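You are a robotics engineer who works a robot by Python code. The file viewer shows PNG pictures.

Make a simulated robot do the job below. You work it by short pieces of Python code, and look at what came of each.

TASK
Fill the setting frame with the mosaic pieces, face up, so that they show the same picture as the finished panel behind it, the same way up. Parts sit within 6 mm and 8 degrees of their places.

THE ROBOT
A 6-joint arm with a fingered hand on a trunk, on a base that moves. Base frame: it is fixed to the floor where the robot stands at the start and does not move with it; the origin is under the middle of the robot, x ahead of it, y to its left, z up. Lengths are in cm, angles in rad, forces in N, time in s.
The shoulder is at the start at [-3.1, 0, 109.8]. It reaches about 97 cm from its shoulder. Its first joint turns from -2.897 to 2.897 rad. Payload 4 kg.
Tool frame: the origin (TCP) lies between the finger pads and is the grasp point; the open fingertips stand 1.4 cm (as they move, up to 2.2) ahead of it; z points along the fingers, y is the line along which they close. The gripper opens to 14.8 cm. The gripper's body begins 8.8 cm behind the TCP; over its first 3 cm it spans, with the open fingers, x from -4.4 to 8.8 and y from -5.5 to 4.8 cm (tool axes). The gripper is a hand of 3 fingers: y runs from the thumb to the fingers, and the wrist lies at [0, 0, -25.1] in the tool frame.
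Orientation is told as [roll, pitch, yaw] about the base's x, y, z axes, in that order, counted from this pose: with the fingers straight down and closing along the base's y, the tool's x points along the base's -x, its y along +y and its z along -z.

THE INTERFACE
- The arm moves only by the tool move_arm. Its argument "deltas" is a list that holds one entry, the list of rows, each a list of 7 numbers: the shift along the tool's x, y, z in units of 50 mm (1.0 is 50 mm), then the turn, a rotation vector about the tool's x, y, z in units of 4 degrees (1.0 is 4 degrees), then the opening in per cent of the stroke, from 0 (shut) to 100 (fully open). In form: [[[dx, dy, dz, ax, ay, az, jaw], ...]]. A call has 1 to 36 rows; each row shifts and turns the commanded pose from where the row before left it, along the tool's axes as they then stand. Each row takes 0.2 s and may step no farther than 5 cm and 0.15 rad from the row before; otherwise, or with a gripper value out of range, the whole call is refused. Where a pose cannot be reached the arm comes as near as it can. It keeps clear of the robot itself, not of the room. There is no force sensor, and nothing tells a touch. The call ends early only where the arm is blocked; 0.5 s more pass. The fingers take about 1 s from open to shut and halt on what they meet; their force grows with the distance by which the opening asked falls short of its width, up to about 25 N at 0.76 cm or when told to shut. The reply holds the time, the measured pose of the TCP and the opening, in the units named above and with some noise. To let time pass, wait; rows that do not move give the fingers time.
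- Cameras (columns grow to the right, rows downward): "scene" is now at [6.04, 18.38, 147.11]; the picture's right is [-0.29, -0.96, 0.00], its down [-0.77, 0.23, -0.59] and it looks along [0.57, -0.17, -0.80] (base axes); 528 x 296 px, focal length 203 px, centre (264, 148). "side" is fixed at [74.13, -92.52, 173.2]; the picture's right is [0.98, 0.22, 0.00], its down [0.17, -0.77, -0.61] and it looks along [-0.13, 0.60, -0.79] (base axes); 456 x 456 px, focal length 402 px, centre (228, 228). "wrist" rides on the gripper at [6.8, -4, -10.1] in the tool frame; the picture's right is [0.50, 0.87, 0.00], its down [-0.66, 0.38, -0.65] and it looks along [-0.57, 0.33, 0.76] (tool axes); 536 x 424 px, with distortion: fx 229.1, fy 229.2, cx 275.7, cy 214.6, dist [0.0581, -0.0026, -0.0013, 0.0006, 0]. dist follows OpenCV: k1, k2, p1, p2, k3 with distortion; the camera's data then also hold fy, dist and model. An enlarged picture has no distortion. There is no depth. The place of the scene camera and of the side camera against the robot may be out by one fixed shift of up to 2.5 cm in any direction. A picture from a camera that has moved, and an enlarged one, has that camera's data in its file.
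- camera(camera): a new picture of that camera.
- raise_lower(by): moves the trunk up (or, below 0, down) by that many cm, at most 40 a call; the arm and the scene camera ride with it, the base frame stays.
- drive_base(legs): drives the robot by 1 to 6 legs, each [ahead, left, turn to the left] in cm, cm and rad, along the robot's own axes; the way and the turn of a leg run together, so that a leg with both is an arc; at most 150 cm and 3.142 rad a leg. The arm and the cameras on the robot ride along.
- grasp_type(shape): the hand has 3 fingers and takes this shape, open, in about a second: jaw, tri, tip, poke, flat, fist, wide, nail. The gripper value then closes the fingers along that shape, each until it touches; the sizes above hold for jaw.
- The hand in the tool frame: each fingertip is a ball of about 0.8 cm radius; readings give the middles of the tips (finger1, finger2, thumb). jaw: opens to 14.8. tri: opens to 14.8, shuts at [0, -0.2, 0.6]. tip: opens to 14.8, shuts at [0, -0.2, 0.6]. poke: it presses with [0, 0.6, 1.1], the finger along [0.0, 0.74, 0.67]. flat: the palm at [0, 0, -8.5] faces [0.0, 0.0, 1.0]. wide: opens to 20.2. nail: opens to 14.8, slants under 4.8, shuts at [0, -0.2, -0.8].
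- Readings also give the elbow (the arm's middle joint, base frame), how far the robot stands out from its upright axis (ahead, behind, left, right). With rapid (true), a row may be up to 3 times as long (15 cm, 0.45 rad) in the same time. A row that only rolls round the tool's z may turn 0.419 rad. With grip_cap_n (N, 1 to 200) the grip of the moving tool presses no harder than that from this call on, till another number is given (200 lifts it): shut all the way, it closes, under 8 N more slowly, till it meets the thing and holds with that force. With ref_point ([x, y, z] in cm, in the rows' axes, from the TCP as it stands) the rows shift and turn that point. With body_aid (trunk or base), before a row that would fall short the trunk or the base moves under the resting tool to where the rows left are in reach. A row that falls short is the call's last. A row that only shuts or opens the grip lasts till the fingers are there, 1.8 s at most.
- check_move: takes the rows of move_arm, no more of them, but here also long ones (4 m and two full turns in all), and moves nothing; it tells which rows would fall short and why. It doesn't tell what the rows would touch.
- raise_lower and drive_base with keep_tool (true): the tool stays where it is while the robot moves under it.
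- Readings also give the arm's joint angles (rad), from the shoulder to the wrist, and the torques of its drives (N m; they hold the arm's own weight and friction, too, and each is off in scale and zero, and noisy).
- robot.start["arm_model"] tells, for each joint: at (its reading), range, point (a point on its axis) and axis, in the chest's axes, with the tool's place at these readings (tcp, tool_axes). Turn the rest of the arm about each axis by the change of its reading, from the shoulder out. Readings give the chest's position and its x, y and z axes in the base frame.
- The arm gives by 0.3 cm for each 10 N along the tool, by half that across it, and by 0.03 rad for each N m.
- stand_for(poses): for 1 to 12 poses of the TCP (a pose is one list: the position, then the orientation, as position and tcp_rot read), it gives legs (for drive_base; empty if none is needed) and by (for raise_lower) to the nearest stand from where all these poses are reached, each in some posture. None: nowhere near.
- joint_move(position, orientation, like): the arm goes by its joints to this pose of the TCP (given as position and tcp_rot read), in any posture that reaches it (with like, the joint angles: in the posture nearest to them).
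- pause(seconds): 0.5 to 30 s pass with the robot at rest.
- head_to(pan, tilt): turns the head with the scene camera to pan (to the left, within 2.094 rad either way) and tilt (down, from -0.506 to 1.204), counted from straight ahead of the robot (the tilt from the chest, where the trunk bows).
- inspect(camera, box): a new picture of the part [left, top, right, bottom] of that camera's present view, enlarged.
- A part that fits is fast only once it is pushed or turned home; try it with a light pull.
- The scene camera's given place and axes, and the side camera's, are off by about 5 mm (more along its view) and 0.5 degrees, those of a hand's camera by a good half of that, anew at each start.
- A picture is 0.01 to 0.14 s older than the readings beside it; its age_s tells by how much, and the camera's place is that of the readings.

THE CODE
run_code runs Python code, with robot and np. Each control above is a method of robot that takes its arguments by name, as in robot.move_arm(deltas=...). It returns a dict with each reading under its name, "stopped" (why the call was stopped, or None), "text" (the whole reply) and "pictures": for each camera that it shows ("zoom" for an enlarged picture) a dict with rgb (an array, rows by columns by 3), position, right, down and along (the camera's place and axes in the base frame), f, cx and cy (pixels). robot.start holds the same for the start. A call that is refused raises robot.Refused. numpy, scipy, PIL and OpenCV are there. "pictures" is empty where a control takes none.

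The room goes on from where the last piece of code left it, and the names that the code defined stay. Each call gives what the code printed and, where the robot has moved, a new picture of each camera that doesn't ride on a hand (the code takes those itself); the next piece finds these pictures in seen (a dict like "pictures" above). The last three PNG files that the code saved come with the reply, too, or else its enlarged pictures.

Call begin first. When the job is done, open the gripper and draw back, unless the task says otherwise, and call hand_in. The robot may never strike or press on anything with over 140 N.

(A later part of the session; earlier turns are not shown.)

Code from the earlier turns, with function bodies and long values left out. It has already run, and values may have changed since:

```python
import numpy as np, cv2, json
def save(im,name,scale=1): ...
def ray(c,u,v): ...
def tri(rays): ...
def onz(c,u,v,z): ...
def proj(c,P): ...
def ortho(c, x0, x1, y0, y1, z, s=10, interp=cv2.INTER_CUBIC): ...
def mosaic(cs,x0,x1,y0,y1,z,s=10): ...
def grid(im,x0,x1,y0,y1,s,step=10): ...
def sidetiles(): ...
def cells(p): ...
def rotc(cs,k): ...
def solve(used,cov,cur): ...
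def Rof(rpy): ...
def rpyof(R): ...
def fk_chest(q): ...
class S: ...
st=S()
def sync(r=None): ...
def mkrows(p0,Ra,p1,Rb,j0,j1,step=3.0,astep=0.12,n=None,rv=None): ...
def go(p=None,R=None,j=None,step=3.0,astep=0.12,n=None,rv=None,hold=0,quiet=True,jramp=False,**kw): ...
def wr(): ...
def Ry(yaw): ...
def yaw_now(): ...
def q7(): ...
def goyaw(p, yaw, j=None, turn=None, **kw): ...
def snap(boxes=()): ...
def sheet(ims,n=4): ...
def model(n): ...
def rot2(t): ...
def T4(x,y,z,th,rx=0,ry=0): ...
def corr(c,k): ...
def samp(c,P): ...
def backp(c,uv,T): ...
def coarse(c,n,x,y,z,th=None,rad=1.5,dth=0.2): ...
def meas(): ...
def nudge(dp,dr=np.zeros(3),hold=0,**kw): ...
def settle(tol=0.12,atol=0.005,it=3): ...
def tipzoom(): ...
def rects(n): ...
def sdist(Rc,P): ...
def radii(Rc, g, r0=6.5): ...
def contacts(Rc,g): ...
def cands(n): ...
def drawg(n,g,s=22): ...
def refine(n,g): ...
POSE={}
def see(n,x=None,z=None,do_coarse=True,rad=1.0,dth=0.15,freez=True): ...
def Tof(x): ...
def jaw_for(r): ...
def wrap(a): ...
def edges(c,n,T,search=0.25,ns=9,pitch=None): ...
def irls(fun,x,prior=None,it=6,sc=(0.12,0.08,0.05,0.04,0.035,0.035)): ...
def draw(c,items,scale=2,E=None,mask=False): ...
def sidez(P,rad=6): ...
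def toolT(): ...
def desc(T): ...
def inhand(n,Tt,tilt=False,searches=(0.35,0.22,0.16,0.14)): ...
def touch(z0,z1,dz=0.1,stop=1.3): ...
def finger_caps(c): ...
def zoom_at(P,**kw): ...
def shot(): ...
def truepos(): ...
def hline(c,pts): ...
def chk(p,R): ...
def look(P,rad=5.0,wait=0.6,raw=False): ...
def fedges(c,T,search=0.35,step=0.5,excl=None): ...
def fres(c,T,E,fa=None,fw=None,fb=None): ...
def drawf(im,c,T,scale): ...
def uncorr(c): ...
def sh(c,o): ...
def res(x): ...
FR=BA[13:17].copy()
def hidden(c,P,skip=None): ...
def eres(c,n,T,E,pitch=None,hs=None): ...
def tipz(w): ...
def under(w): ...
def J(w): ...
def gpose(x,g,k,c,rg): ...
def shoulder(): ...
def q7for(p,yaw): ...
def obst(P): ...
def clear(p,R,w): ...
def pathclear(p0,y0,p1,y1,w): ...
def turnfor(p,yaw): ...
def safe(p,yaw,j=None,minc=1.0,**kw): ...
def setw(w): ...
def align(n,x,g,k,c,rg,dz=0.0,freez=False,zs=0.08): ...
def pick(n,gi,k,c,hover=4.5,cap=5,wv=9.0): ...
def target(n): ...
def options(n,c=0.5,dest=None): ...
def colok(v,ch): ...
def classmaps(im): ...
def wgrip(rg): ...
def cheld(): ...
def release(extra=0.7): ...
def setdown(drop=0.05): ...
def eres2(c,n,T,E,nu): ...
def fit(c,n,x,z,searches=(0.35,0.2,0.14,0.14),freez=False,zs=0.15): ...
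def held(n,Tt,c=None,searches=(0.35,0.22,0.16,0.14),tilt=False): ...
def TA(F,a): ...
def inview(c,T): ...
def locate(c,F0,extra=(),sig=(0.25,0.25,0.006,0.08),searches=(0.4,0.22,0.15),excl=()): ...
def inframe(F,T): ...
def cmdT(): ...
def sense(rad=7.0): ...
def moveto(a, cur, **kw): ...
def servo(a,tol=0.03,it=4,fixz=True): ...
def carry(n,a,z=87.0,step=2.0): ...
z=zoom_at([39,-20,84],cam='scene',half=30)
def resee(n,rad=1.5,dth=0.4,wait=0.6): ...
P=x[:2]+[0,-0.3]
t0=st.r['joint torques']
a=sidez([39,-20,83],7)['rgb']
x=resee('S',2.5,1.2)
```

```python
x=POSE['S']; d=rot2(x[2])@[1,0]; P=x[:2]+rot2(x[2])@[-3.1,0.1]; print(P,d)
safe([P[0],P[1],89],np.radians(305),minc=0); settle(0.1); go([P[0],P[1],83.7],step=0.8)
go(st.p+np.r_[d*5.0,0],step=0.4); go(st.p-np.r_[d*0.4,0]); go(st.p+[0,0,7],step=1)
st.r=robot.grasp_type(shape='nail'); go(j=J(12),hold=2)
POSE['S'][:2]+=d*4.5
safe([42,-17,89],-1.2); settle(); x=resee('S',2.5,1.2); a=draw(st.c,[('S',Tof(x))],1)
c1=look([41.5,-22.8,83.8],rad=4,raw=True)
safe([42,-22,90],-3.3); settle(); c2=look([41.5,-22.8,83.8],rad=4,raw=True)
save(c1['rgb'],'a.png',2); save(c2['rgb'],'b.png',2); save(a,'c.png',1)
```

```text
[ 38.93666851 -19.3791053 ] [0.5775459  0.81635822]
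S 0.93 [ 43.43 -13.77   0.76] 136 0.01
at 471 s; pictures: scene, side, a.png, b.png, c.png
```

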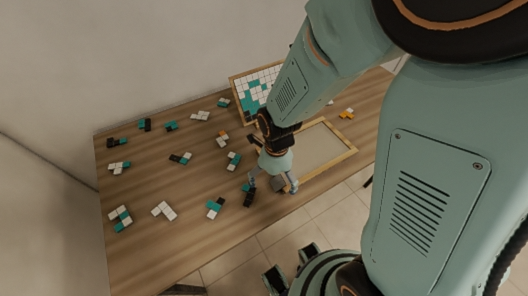

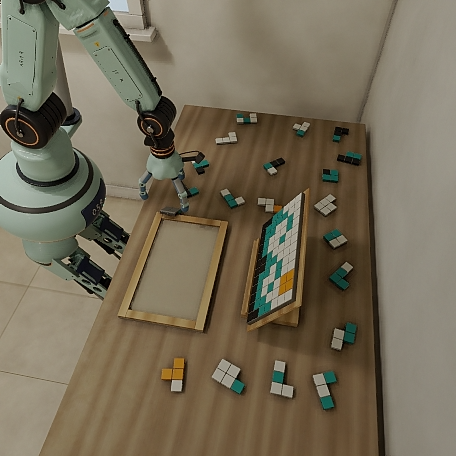

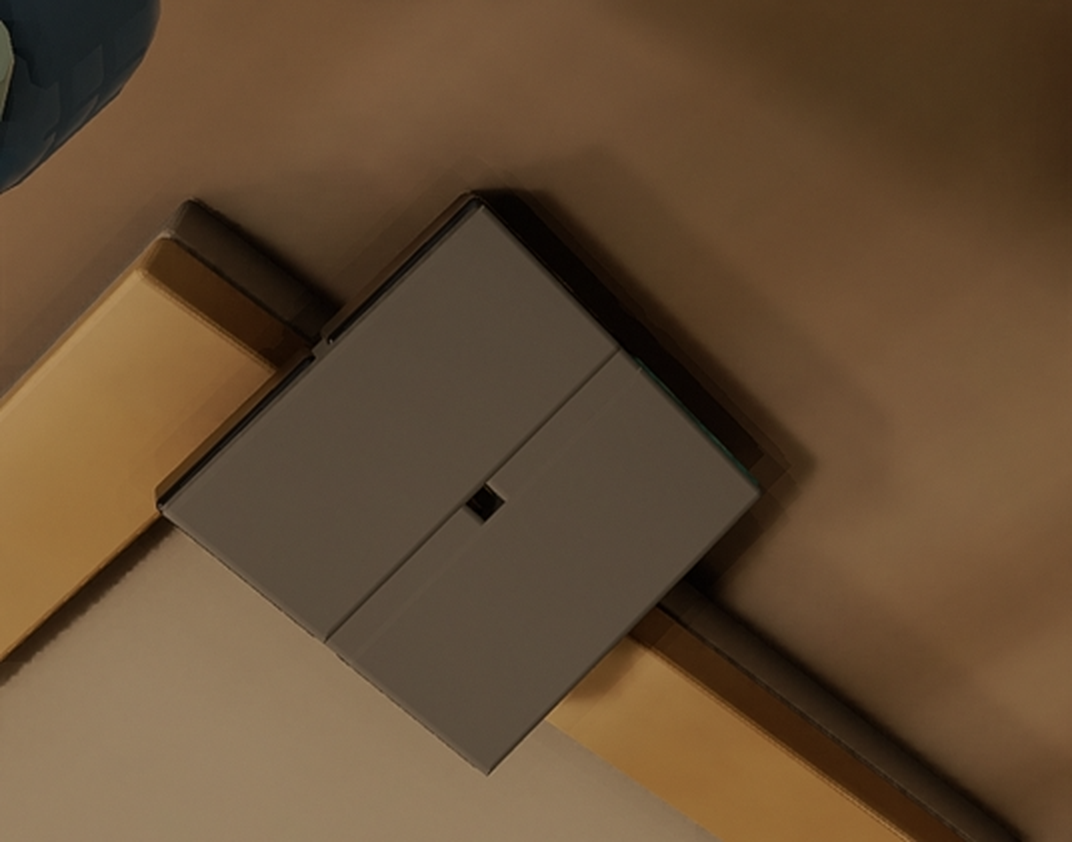

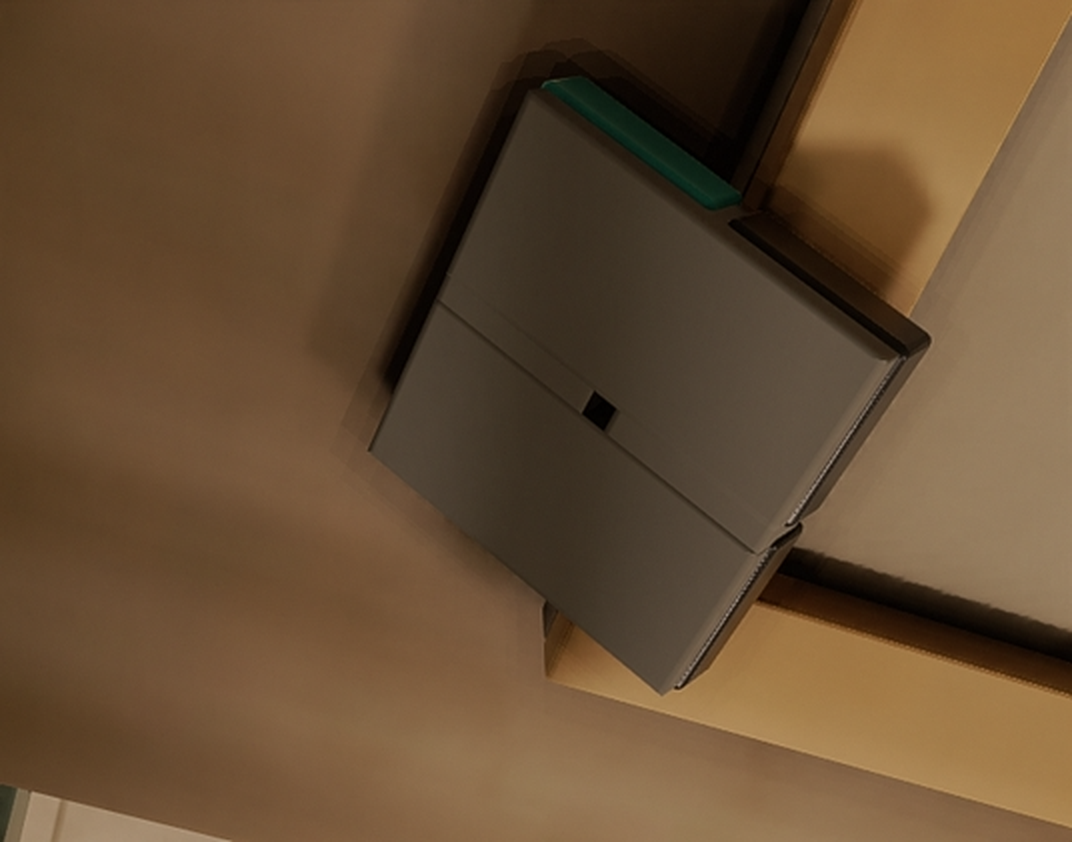

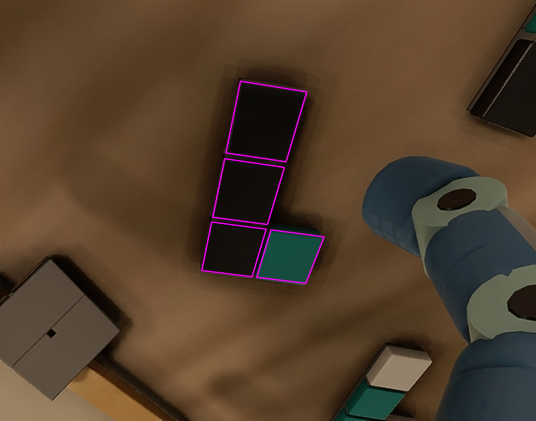

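```python
A=[(482,207),(760,492),(488,774),(162,511)]; B=[(370,451),(530,92),(885,360),(662,695)]
TC=np.array([tri([ray(c1,a[0]/2,a[1]/2),ray(c2,b[0]/2,b[1]/2)])[0] for a,b in zip(A,B)]); print(TC.round(2), np.linalg.norm(TC-np.roll(TC,1,0),axis=1))
Fi=np.linalg.inv(Tof(FR)); print((TC@Fi[:3,:3].T+Fi[:3,3]).round(2))
```

```text
[[ 39.95 -21.5   82.88]
 [ 44.43 -21.69  83.09]
 [ 44.16 -25.35  85.66]
 [ 39.64 -25.19  85.4 ]] [4.47717833 4.48568849 4.48049961 4.5283306 ]
[[-8.43 19.21 -0.75]
 [-3.96 18.85 -0.55]
 [-4.38 15.2   2.02]
 [-8.88 15.53  1.76]]
at 471 s; pictures: none, as the robot has not moved
```

```python
def stage(n,xy,th,z=86.5,step=2.0):
    dest=T4(xy[0],xy[1],83.05,th); Tw=dest@np.linalg.inv(st.Tt); yaw=rpyof(Tw[:3,:3])[2]
    if st.p[2]<z: go([st.p[0],st.p[1],z],step=1.0)
    safe([Tw[0,3],Tw[1,3],z],yaw,step=step,astep=0.1); settle(0.12,0.005)
    T0=st.Tt.copy(); st.Tt,_=held(n,st.Tt); print('  carried',(st.Tt[:3,3]-T0[:3,3]).round(2),st.info,st.r['width'],st.r['fingertips'])
    if st.info[0]<35: raise RuntimeError('piece not seen in hand')
    st.ims.append(draw(st.c,[(n,st.c['Tw']@st.Tt)],1,st.c['E']))
    setdown(0.03)
options('S',0.25,np.array([38.5,11,0.04,83.05]))
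try:
    pick('S',0,1,0.25); print(cheld(),st.r['fingertips'])
    stage('S',(38.5,11),0.04)
finally: save(sheet(st.ims,4),'a.png',0.9)
```

```text
S 0 0 pick q7 1.8 clr 15.9/15.2 reach 35.8 cam 28 | place q7 -3.1 clr 34.1 looks 167
S 0 1 pick q7 -0.3 clr 15.9/15.2 reach 35.8 cam 148 | place q7 1.0 clr 35.4 looks -72
S 0 2 pick q7 -2.4 clr 15.9/15.2 reach 35.8 cam -91 | place q7 -1.0 clr 35.4 looks 47
S hover [ 43.49 -13.72   0.76  82.85] 0.92 140 0.007
  z 82.84 open [ 1.57 -0.12 -0.8 ] shut [ 1.45 -0.13] 2.8 lifted [ 1.45 -0.13] 2.79 (122, 0.019)
0.2508755985729919 [[1.9, 1.09, -0.72], [-1.73, 0.94, -0.82], [0.02, -2.22, -0.91]]
  carried [-0.01  0.05 -0.  ] (124, 0.02) 2.78 [[1.93, 1.07, -0.81], [-1.72, 1.0, -0.81], [0.02, -2.22, -0.91]]
at 498 s; pictures: scene, side, a.png
```

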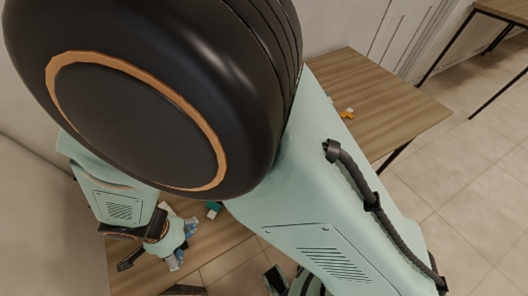

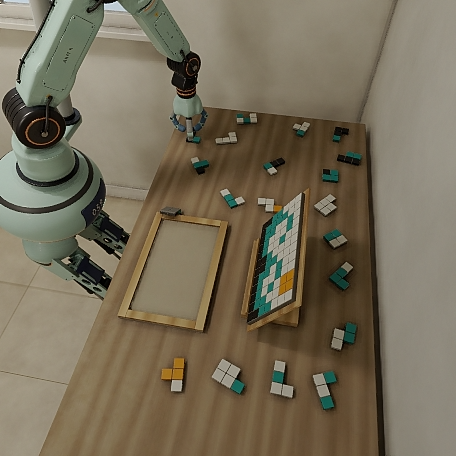

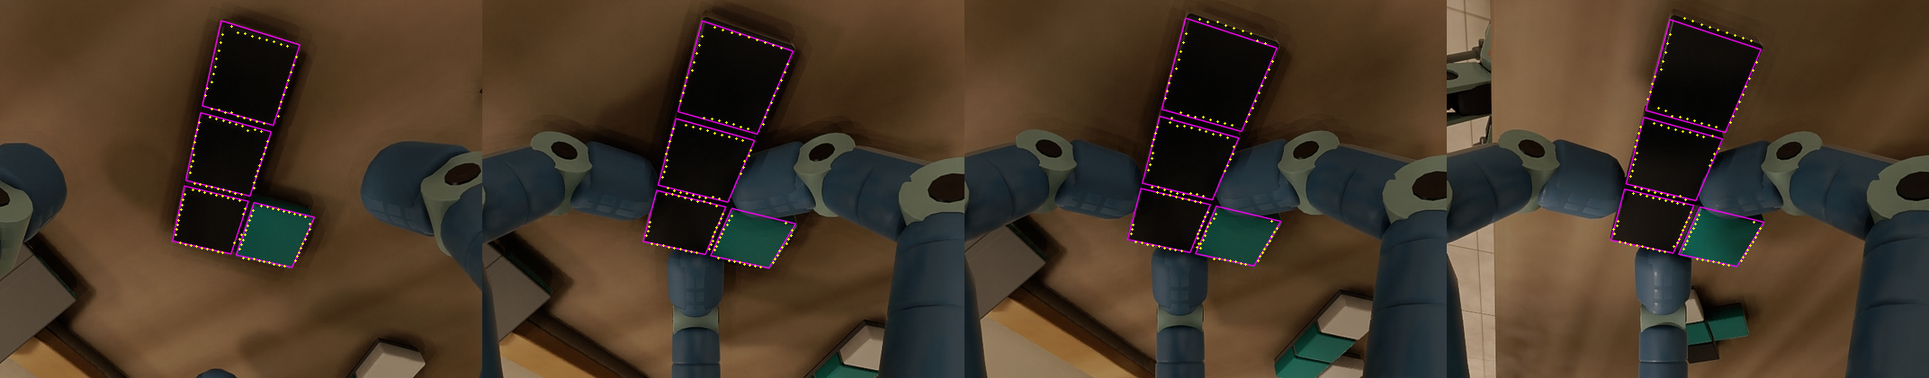

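```python
go(st.p+[0,0,4]); st.r=robot.grasp_type(shape='poke'); go(hold=3)
foot=np.array([42.15,-22.1]); ps=-0.035; dv=np.array([-np.sin(ps),np.cos(ps)])
def fp(s,h): return np.r_[foot+dv*s,82.05+h+0.58]
safe(fp(-6.0,8),ps,minc=0); settle(0.08); go(fp(-5.6,2.42),step=1); st.r=robot.pause(seconds=0.6); print(settle(0.08),st.r['fingertips'])
def sc_z(P,half=22): return zoom_at(P,cam='scene',half=half)['rgb']
ims=[sidez([42,-23,83])['rgb']]; wi=[look([42,-23.5,84],rad=5)['rgb']]
for s,h in [(-4.55,2.42),(-4.25,2.68),(-3.85,2.9)]:
    go(fp(s,h),step=0.15,hold=1); ims.append(sidez([42,-23,83])['rgb']); wi.append(look([42,-23.5,84],rad=5)['rgb'])
save(sheet(ims,4),'a.png'); save(sheet(wi,4),'b.png',0.9)
```

```text
(array([-0.04,  0.09,  0.09]), array([ 0.004, -0.008, -0.001])) [[1.63, 1.02, -3.23], [-1.64, 0.98, -3.31], [-0.01, -0.01, 0.66]]
at 520 s; pictures: scene, side, a.png, b.png
```

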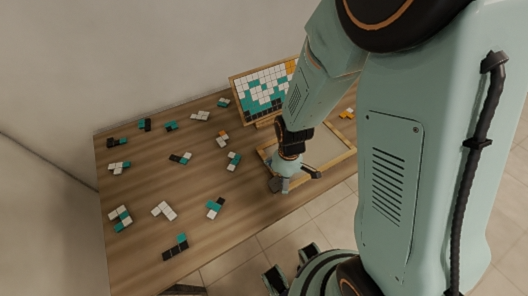

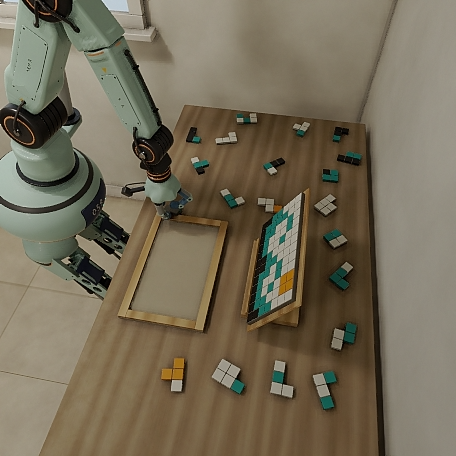

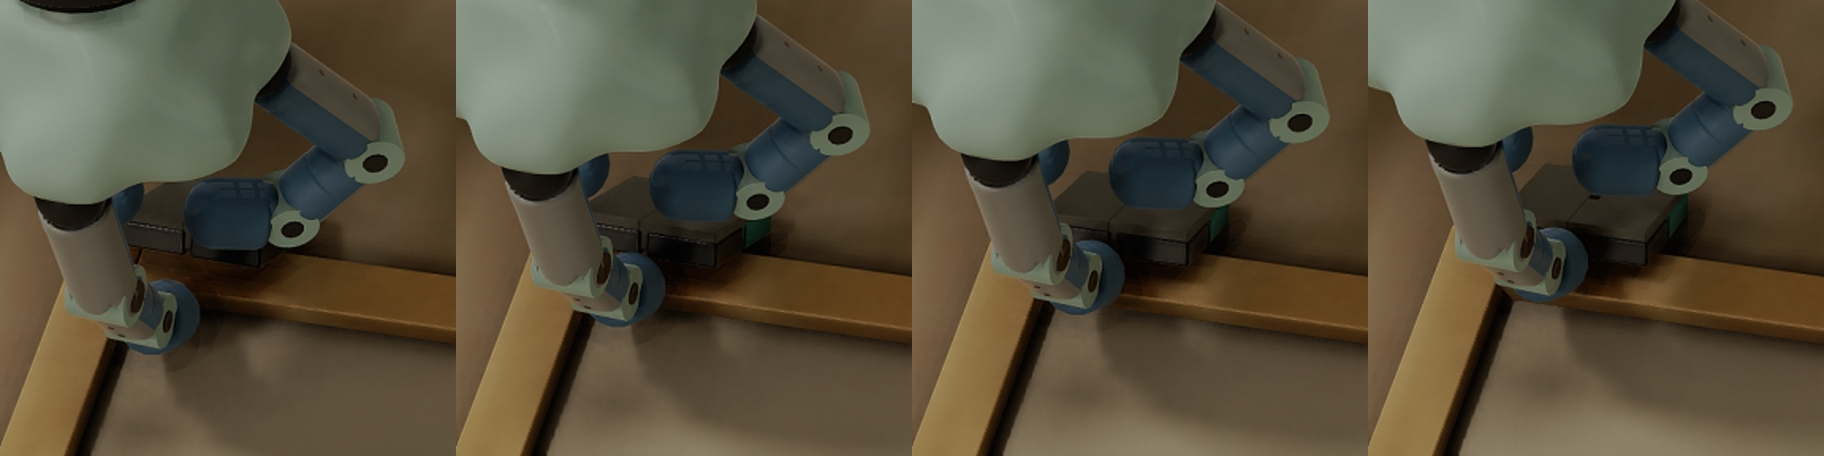

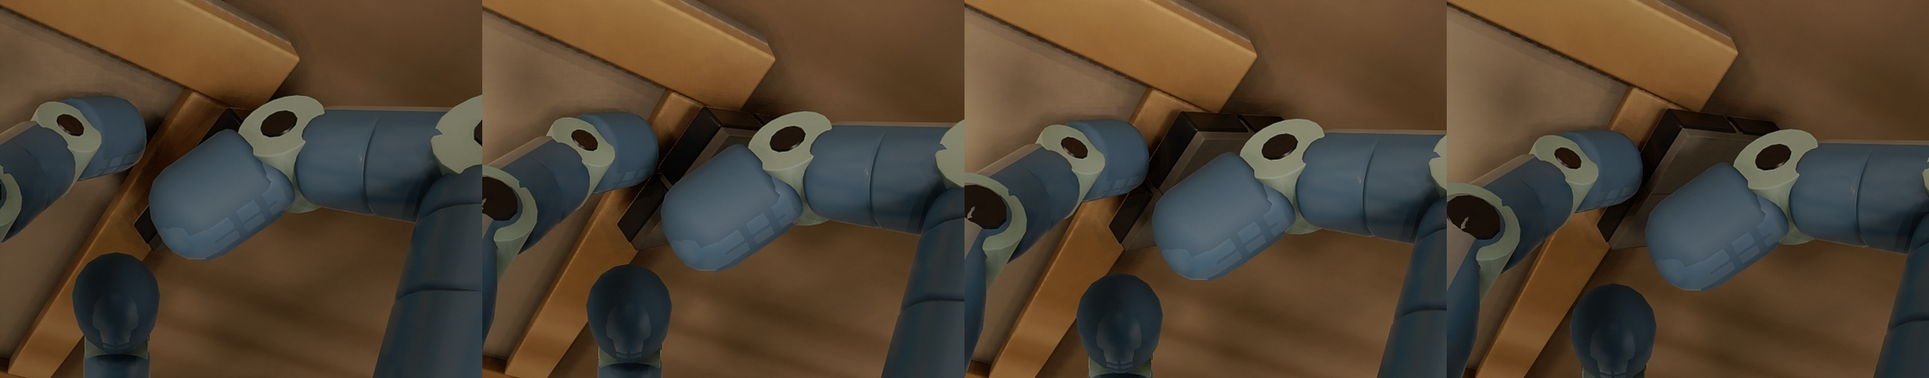

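```python
go(fp(-4.8,3.0)); go(st.p+[0,0,6]); st.r=robot.grasp_type(shape='nail'); go(j=J(12),hold=2)
safe([42,-17,89],-1.2); settle(); c1=look([42,-22,83.5],rad=4,raw=True)
safe([42,-21,90],-3.3); settle(); c2=look([42,-22,83.5],rad=4,raw=True)
save(c1['rgb'],'a.png',2); save(c2['rgb'],'b.png',2)
```

```text
at 535 s; pictures: scene, side, a.png, b.png
```

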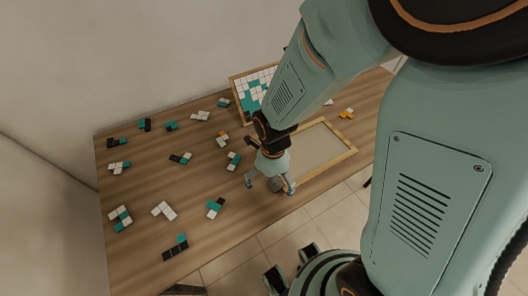

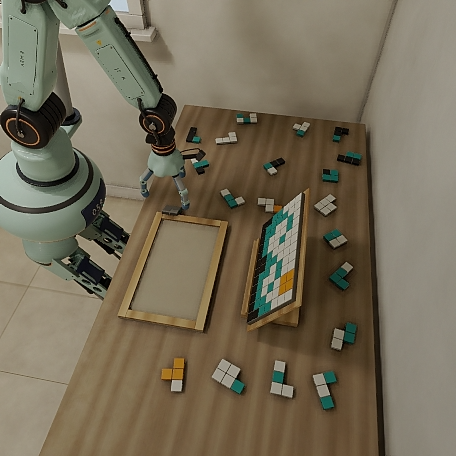

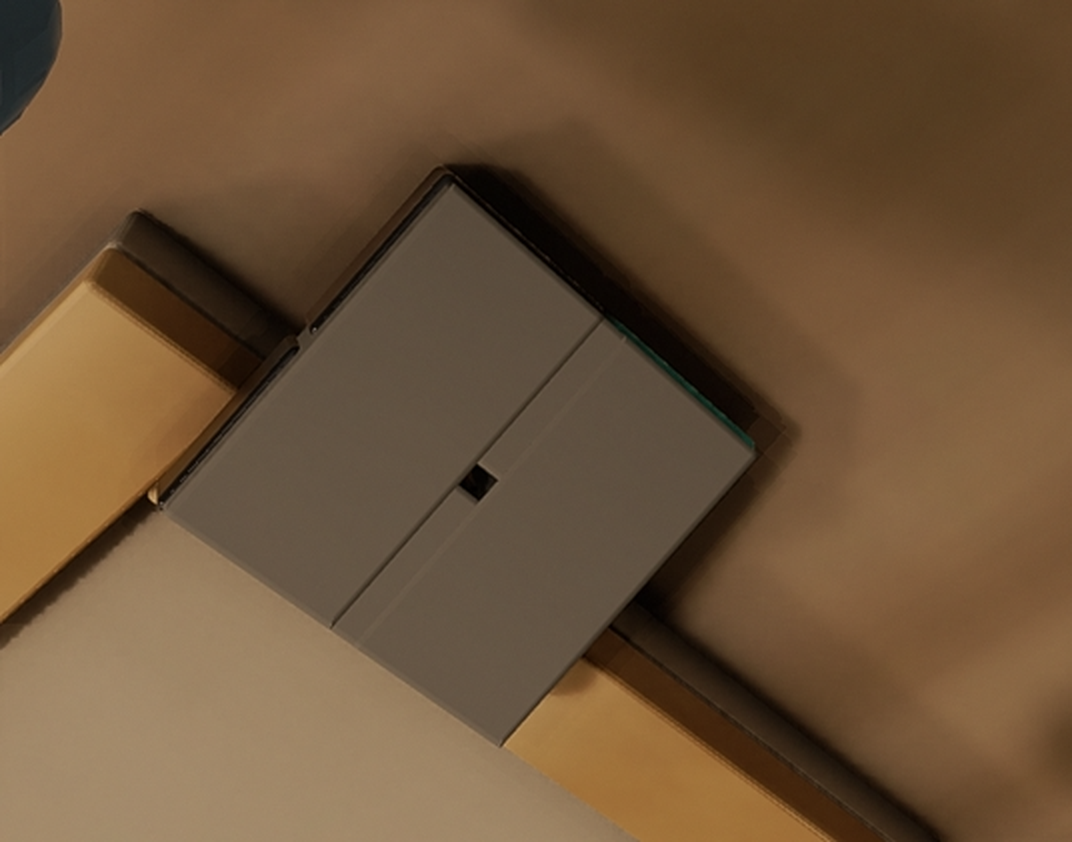

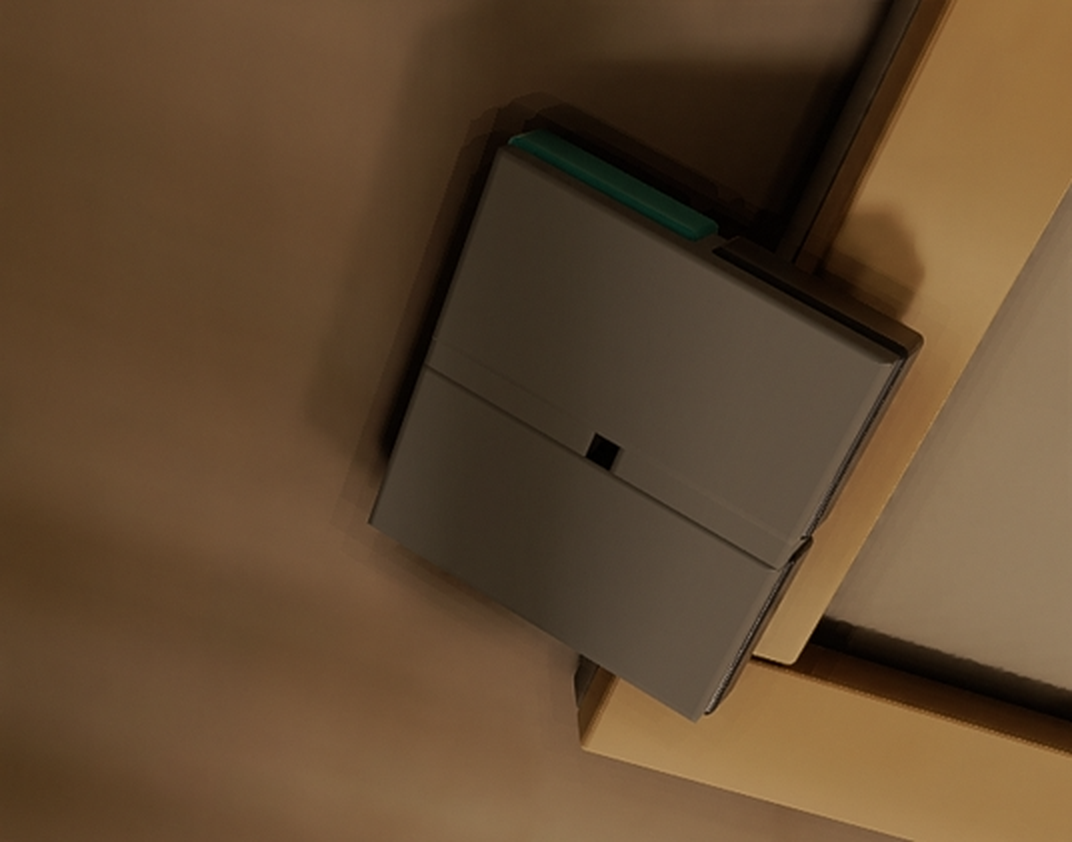

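```python
A=[(453,184),(755,451),(501,745),(160,508)]; B=[(369,522),(503,149),(890,365),(695,722)]
TC=np.array([tri([ray(c1,a[0]/2,a[1]/2),ray(c2,b[0]/2,b[1]/2)])[0] for a,b in zip(A,B)]); print(TC.round(2), np.linalg.norm(TC-np.roll(TC,1,0),axis=1))
print((TC@Fi[:3,:3].T+Fi[:3,3]).round(2))
lo=TC[:2].mean(0); hi=TC[2:].mean(0); dv=(lo-hi)[:2]/np.linalg.norm((lo-hi)[:2]); al=np.arcsin((hi-lo)[2]/4.5); foot=lo[:2]-dv*(np.sin(al)-0.07); print(foot,dv,np.degrees(al))
yaw=np.arctan2(dv[1],dv[0])+np.pi/2
go(st.p+[0,0,1]); st.r=robot.grasp_type(shape='jaw'); go(j=J(6.0),hold=3); go(j=J(6.9),hold=2)
P=foot+dv*0.85
safe([P[0],P[1],88],yaw); settle(0.08); go([P[0],P[1],85.0],step=1); a=look([42,-22,83.3])['rgb']; go([P[0],P[1],83.65],step=0.4); st.r=robot.pause(seconds=0.6)
print(st.r['position'],st.p,st.r['fingertips'])
save(np.hstack([a,look([42,-22,83.3])['rgb']]),'a.png',1.7); save(sidez([42,-21,83])['rgb'],'b.png',2)
```

```text
[[ 39.89 -20.91  83.04]
 [ 44.32 -20.75  83.04]
 [ 44.47 -24.55  85.28]
 [ 39.99 -24.79  85.17]] [4.4288906  4.42975485 4.41439427 4.48319315]
[[-8.47 19.81 -0.59]
 [-4.04 19.79 -0.6 ]
 [-4.03 15.99  1.65]
 [-8.51 15.92  1.53]]
[ 42.11741364 -21.24523745] [-0.03317759  0.99944947] 29.078039282138576
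[42.17, -20.36, 83.67] [ 42.08921269 -20.3957054   83.65      ] [[3.56, 2.05, 0.59], [-3.7, 2.07, 0.62], [-0.06, -4.22, 0.6]]
at 545 s; pictures: scene, side, a.png, b.png
```

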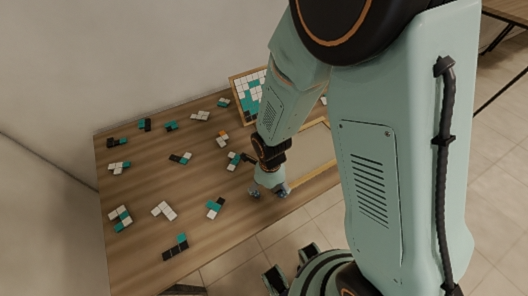

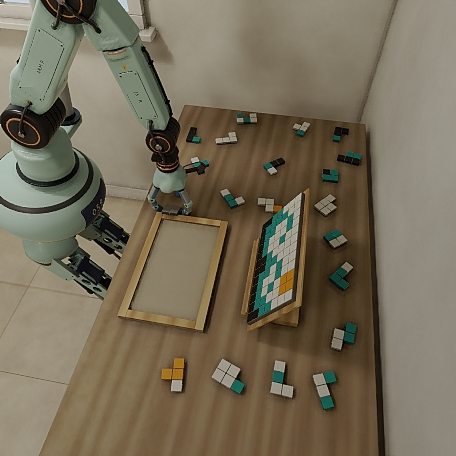

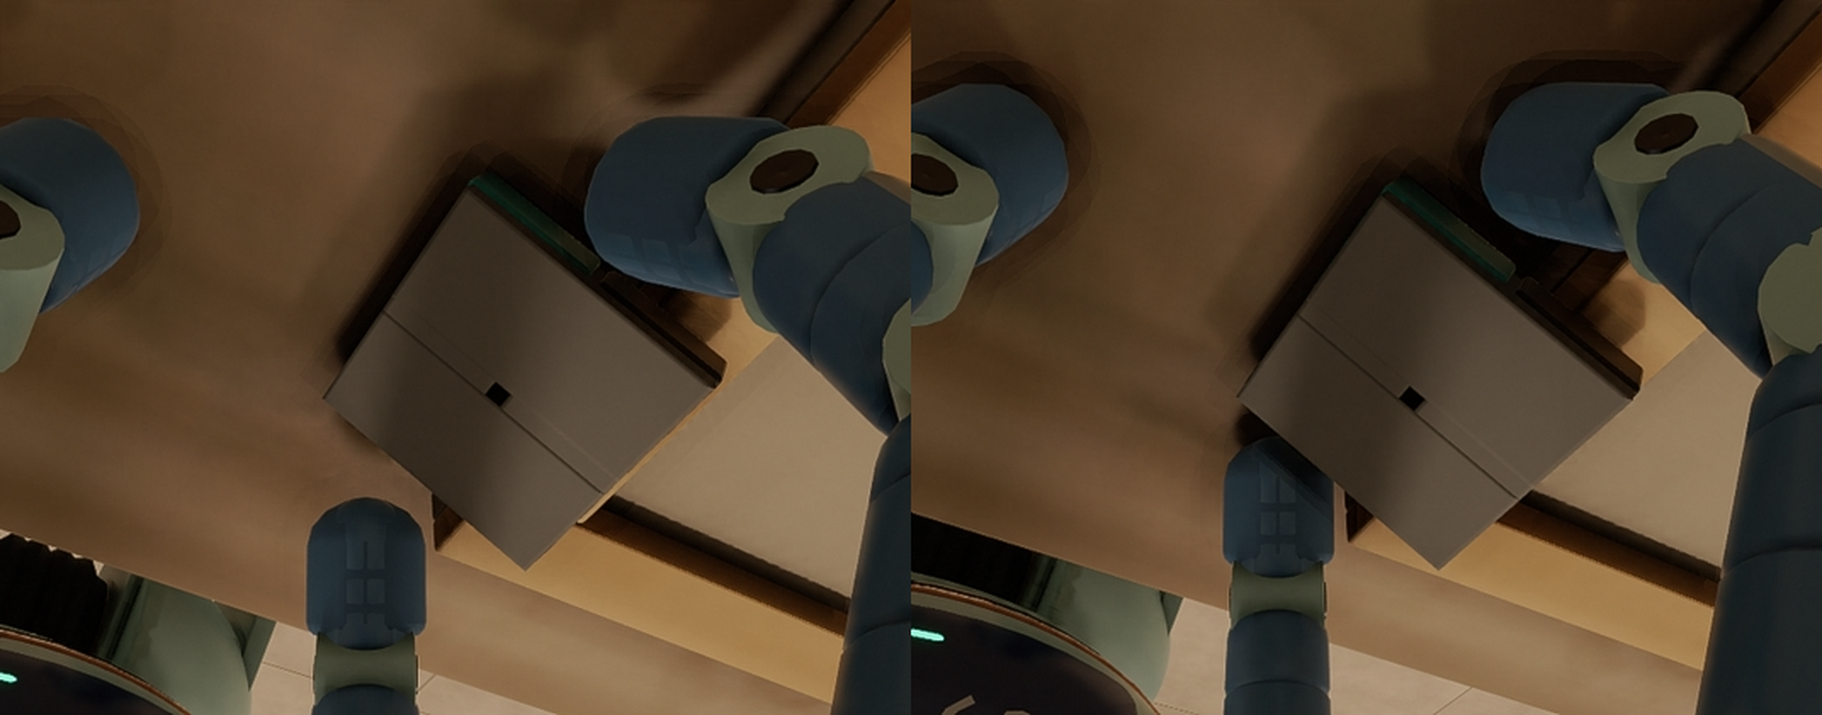

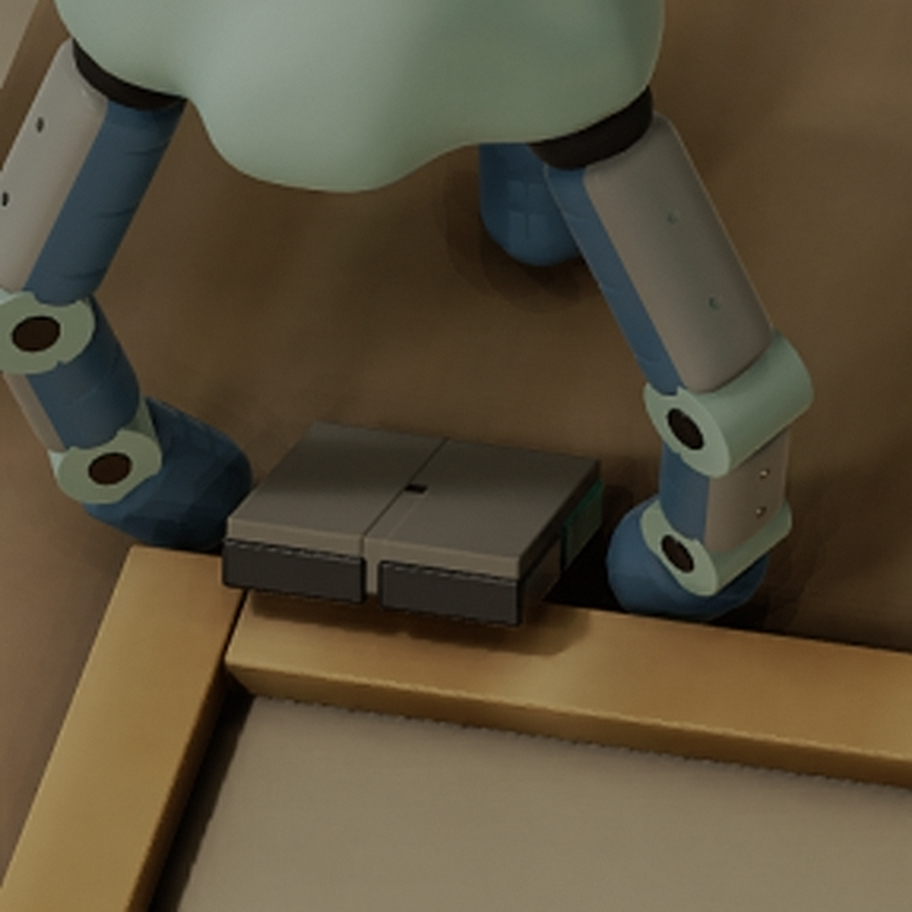

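```python
r=go(j=J(5.5),hold=6,grip_cap_n=3); print(r['width'],r['fingertips'])
ims=[sidez([42,-21,83])['rgb']]; wi=[look([42,-22,83.3])['rgb']]
r=go(st.p+[0,0,1.0],step=0.25,hold=2); print(r['width'],r['fingertips'])
ims.append(sidez([42,-21,83])['rgb']); wi.append(look([42,-22,84])['rgb'])
save(np.hstack(ims),'a.png',1.8); save(np.hstack(wi),'b.png',1.6)
```

```text
5.47 [[3.11, 1.85, 0.63], [-3.12, 1.86, 0.59], [0.01, -3.51, 0.64]]
5.47 [[3.11, 1.85, 0.63], [-3.08, 1.63, 0.56], [0.01, -3.51, 0.64]]
at 551 s; pictures: scene, side, a.png, b.png
```

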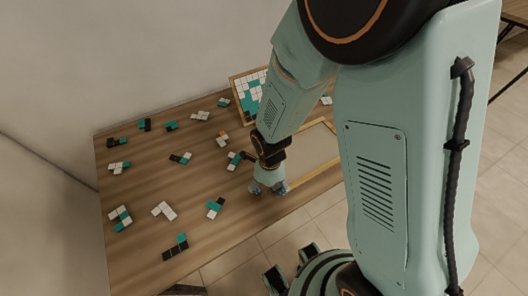

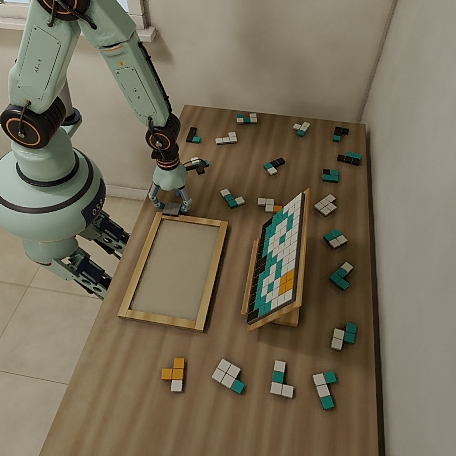

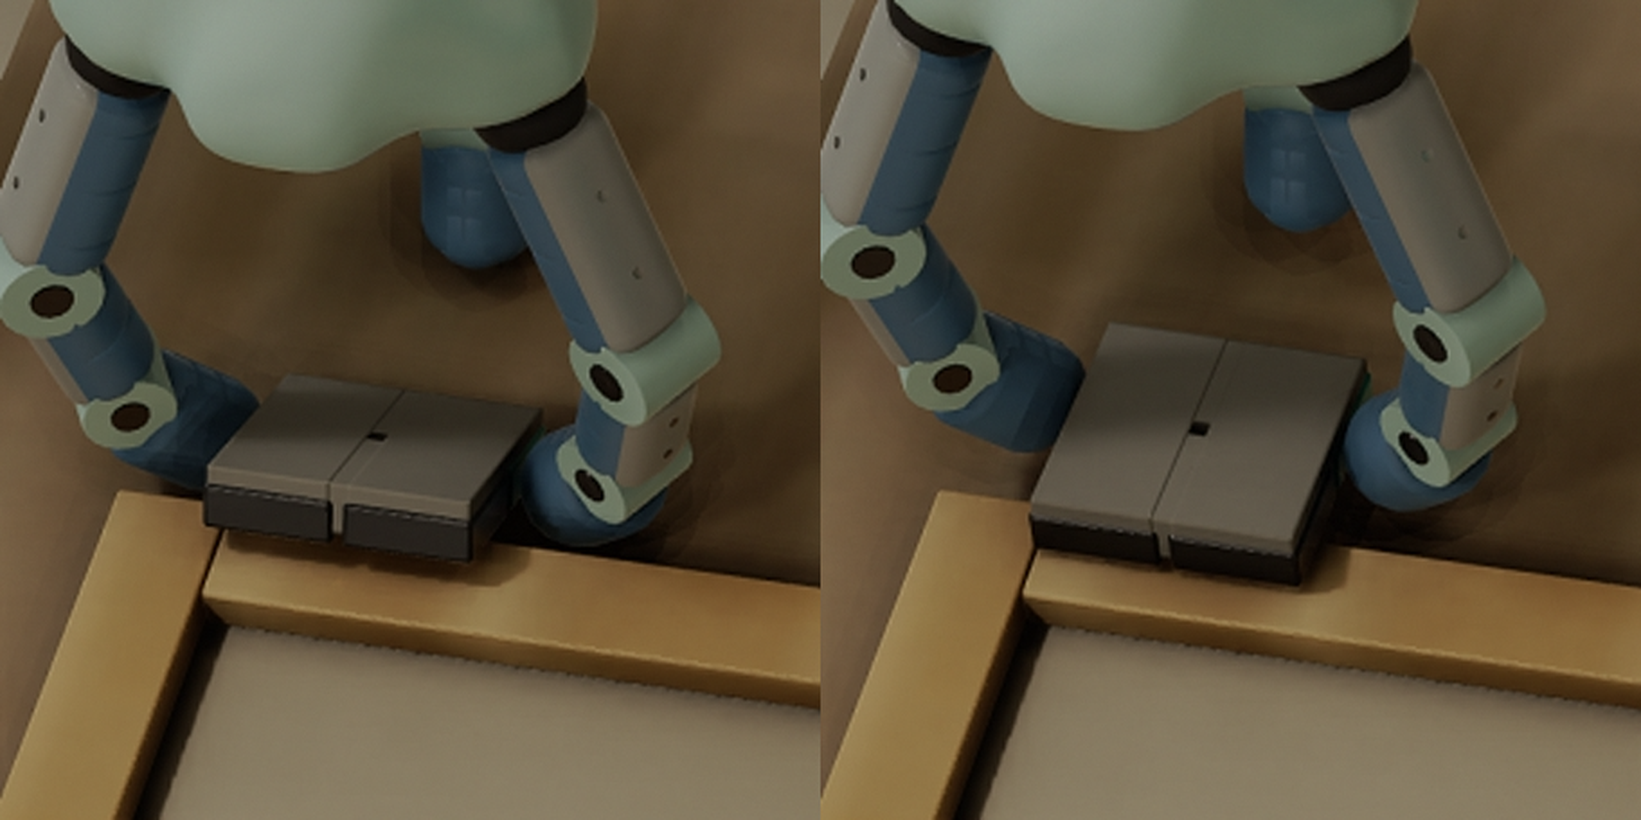

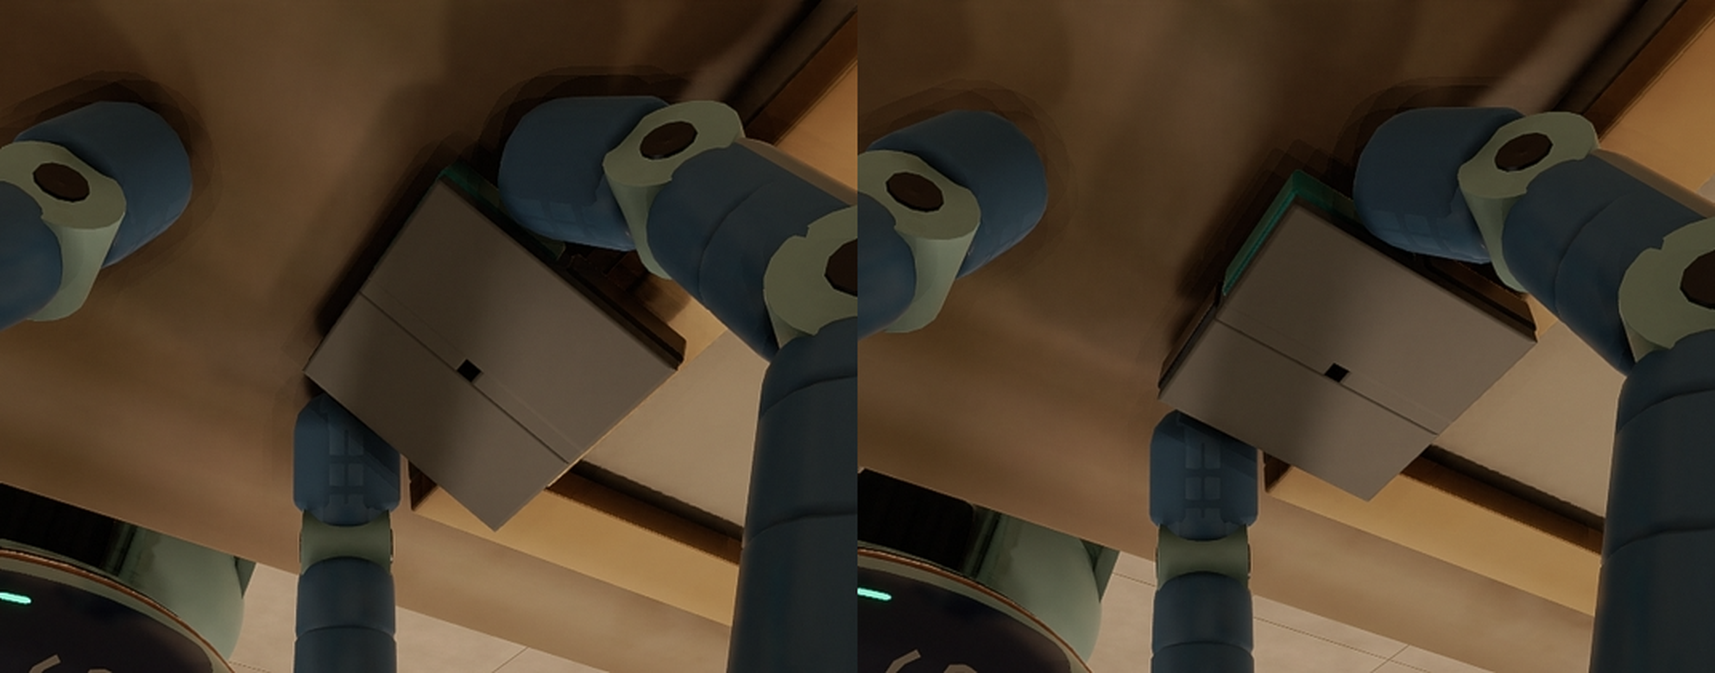

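```python
P0=np.array([P[0],P[1],83.65])   # hinge about 1.1 above the table here
go(P0+[0,-0.2,2.2],step=0.25); go(P0+[0,-0.6,3.4],step=0.25,hold=1)
ims=[sidez([42,-21,84])['rgb']]
go(P0+[0,2.0,3.4],step=0.25,hold=2); ims.append(sidez([42,-19,84])['rgb'])
go(P0+[-0.3,10.3,3.4],step=0.6,hold=2); ims.append(sidez([42,-12,84])['rgb'])
print(st.r['width'],st.r['fingertips'])
save(np.hstack(ims),'a.png',1.3); c=look(st.p+[0,-1.8,-2]); save(c['rgb'],'b.png',1.6); save(sc_z(st.p+[0,-1.8,-2]),'c.png',1.6)
```

```text
5.5 [[3.17, 1.83, 0.65], [-3.12, 1.69, 0.67], [0.01, -3.51, 0.64]]
at 561 s; pictures: scene, side, a.png, b.png, c.png
```

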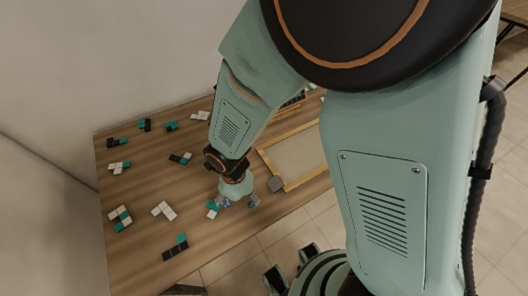

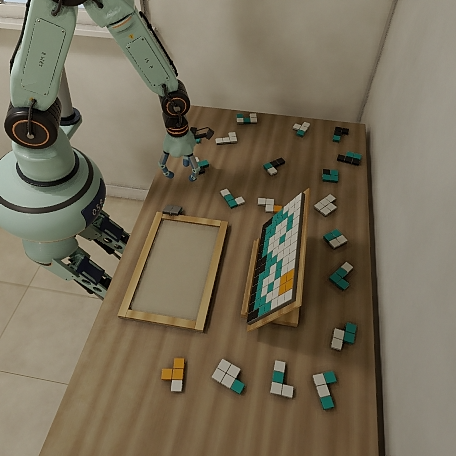

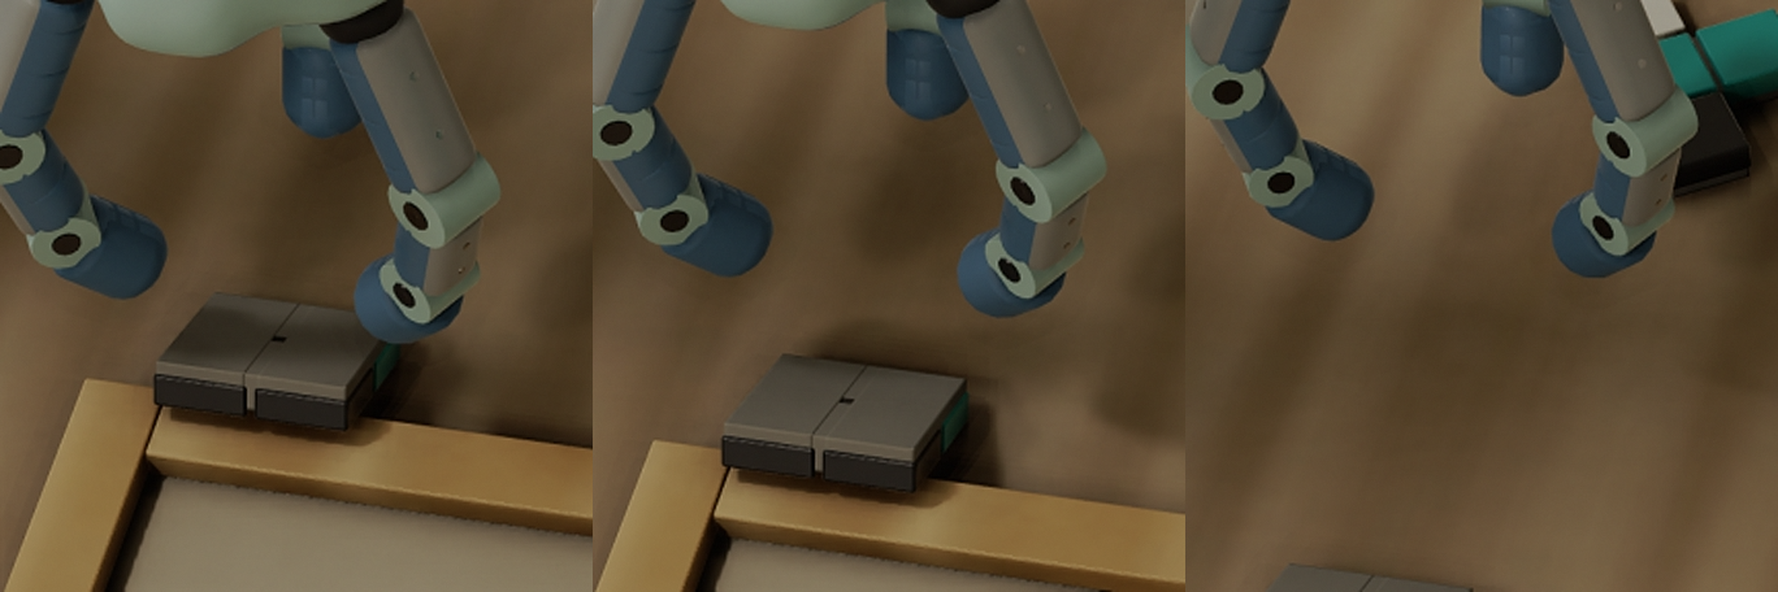

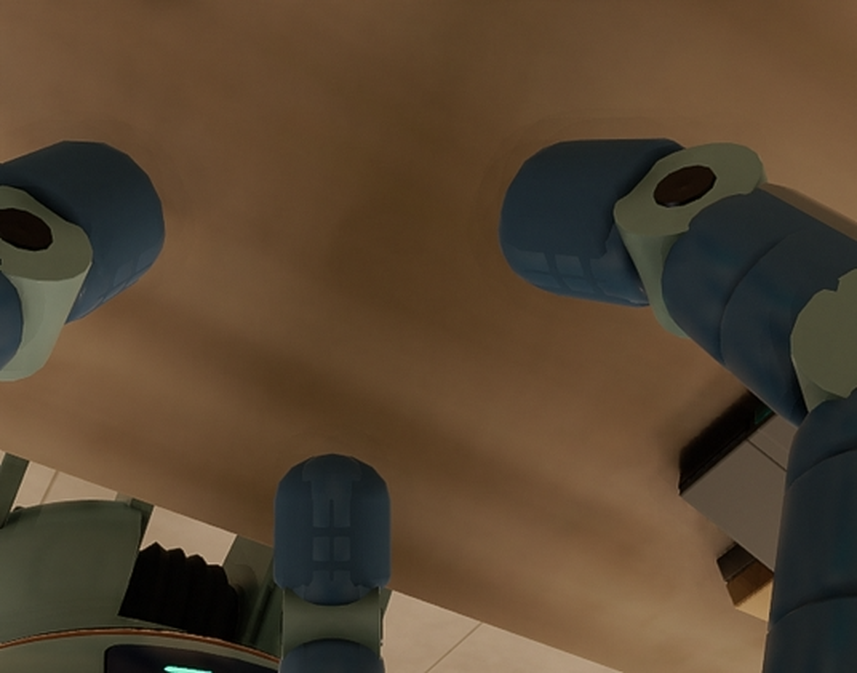

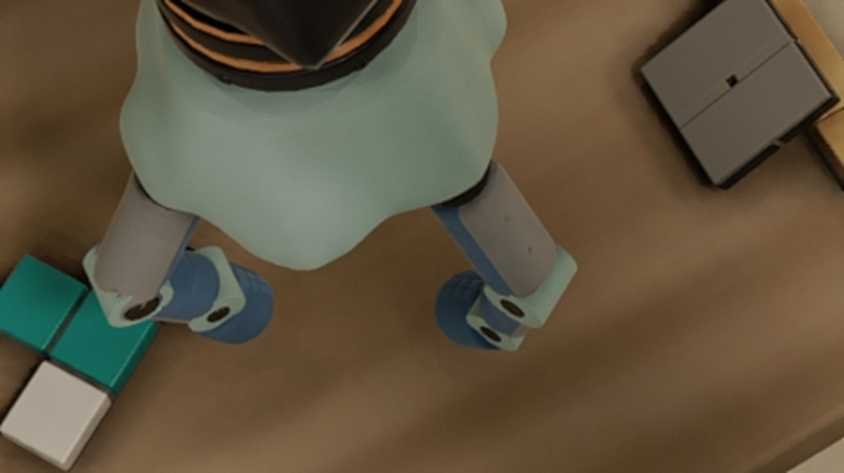

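```python
go(j=J(12),hold=2)
safe([42,-17,89],-1.2); settle(); c1=look([42,-22,83.5],rad=4,raw=True)
safe([42,-21,90],-3.3); settle(); c2=look([42,-22,83.5],rad=4,raw=True)
def greyquad(c,P):
    im=cv2.GaussianBlur(c['rgb'],(0,0),1).astype(float); r_,g_,b_=im[...,0],im[...,1],im[...,2]
    u,v=proj(c,P).astype(int); ref=np.median(im[v-25:v+25,u-25:u+25].reshape(-1,3),0)
    m=(np.abs(b_/(r_+1)-ref[2]/ref[0])<0.09)&(np.abs(r_-ref[0])<0.28*ref[0])&(g_<r_)
    m=cv2.morphologyEx(m.astype(np.uint8),cv2.MORPH_CLOSE,np.ones((5,5),np.uint8)); m=cv2.morphologyEx(m,cv2.MORPH_OPEN,np.ones((5,5),np.uint8))
    k=max(cv2.findContours(m,cv2.RETR_EXTERNAL,cv2.CHAIN_APPROX_NONE)[0],key=lambda k:cv2.pointPolygonTest(k,(float(u),float(v)),True))
    return cv2.approxPolyDP(cv2.convexHull(k),25,True)[:,0]
ims=[]
for c in (c1,c2):
    q=greyquad(c,[42,-22.3,84]); print(q.tolist()); im=c['rgb'].copy(); cv2.polylines(im,[q],True,(255,255,0),1); ims.append(im)
save(ims[0],'a.png',2); save(ims[1],'b.png',2)
```

```text
[[230, 100], [382, 230], [257, 372], [90, 260]]
[[242, 66], [335, 113], [292, 323], [186, 229]]
at 572 s; pictures: scene, side, a.png, b.png
```

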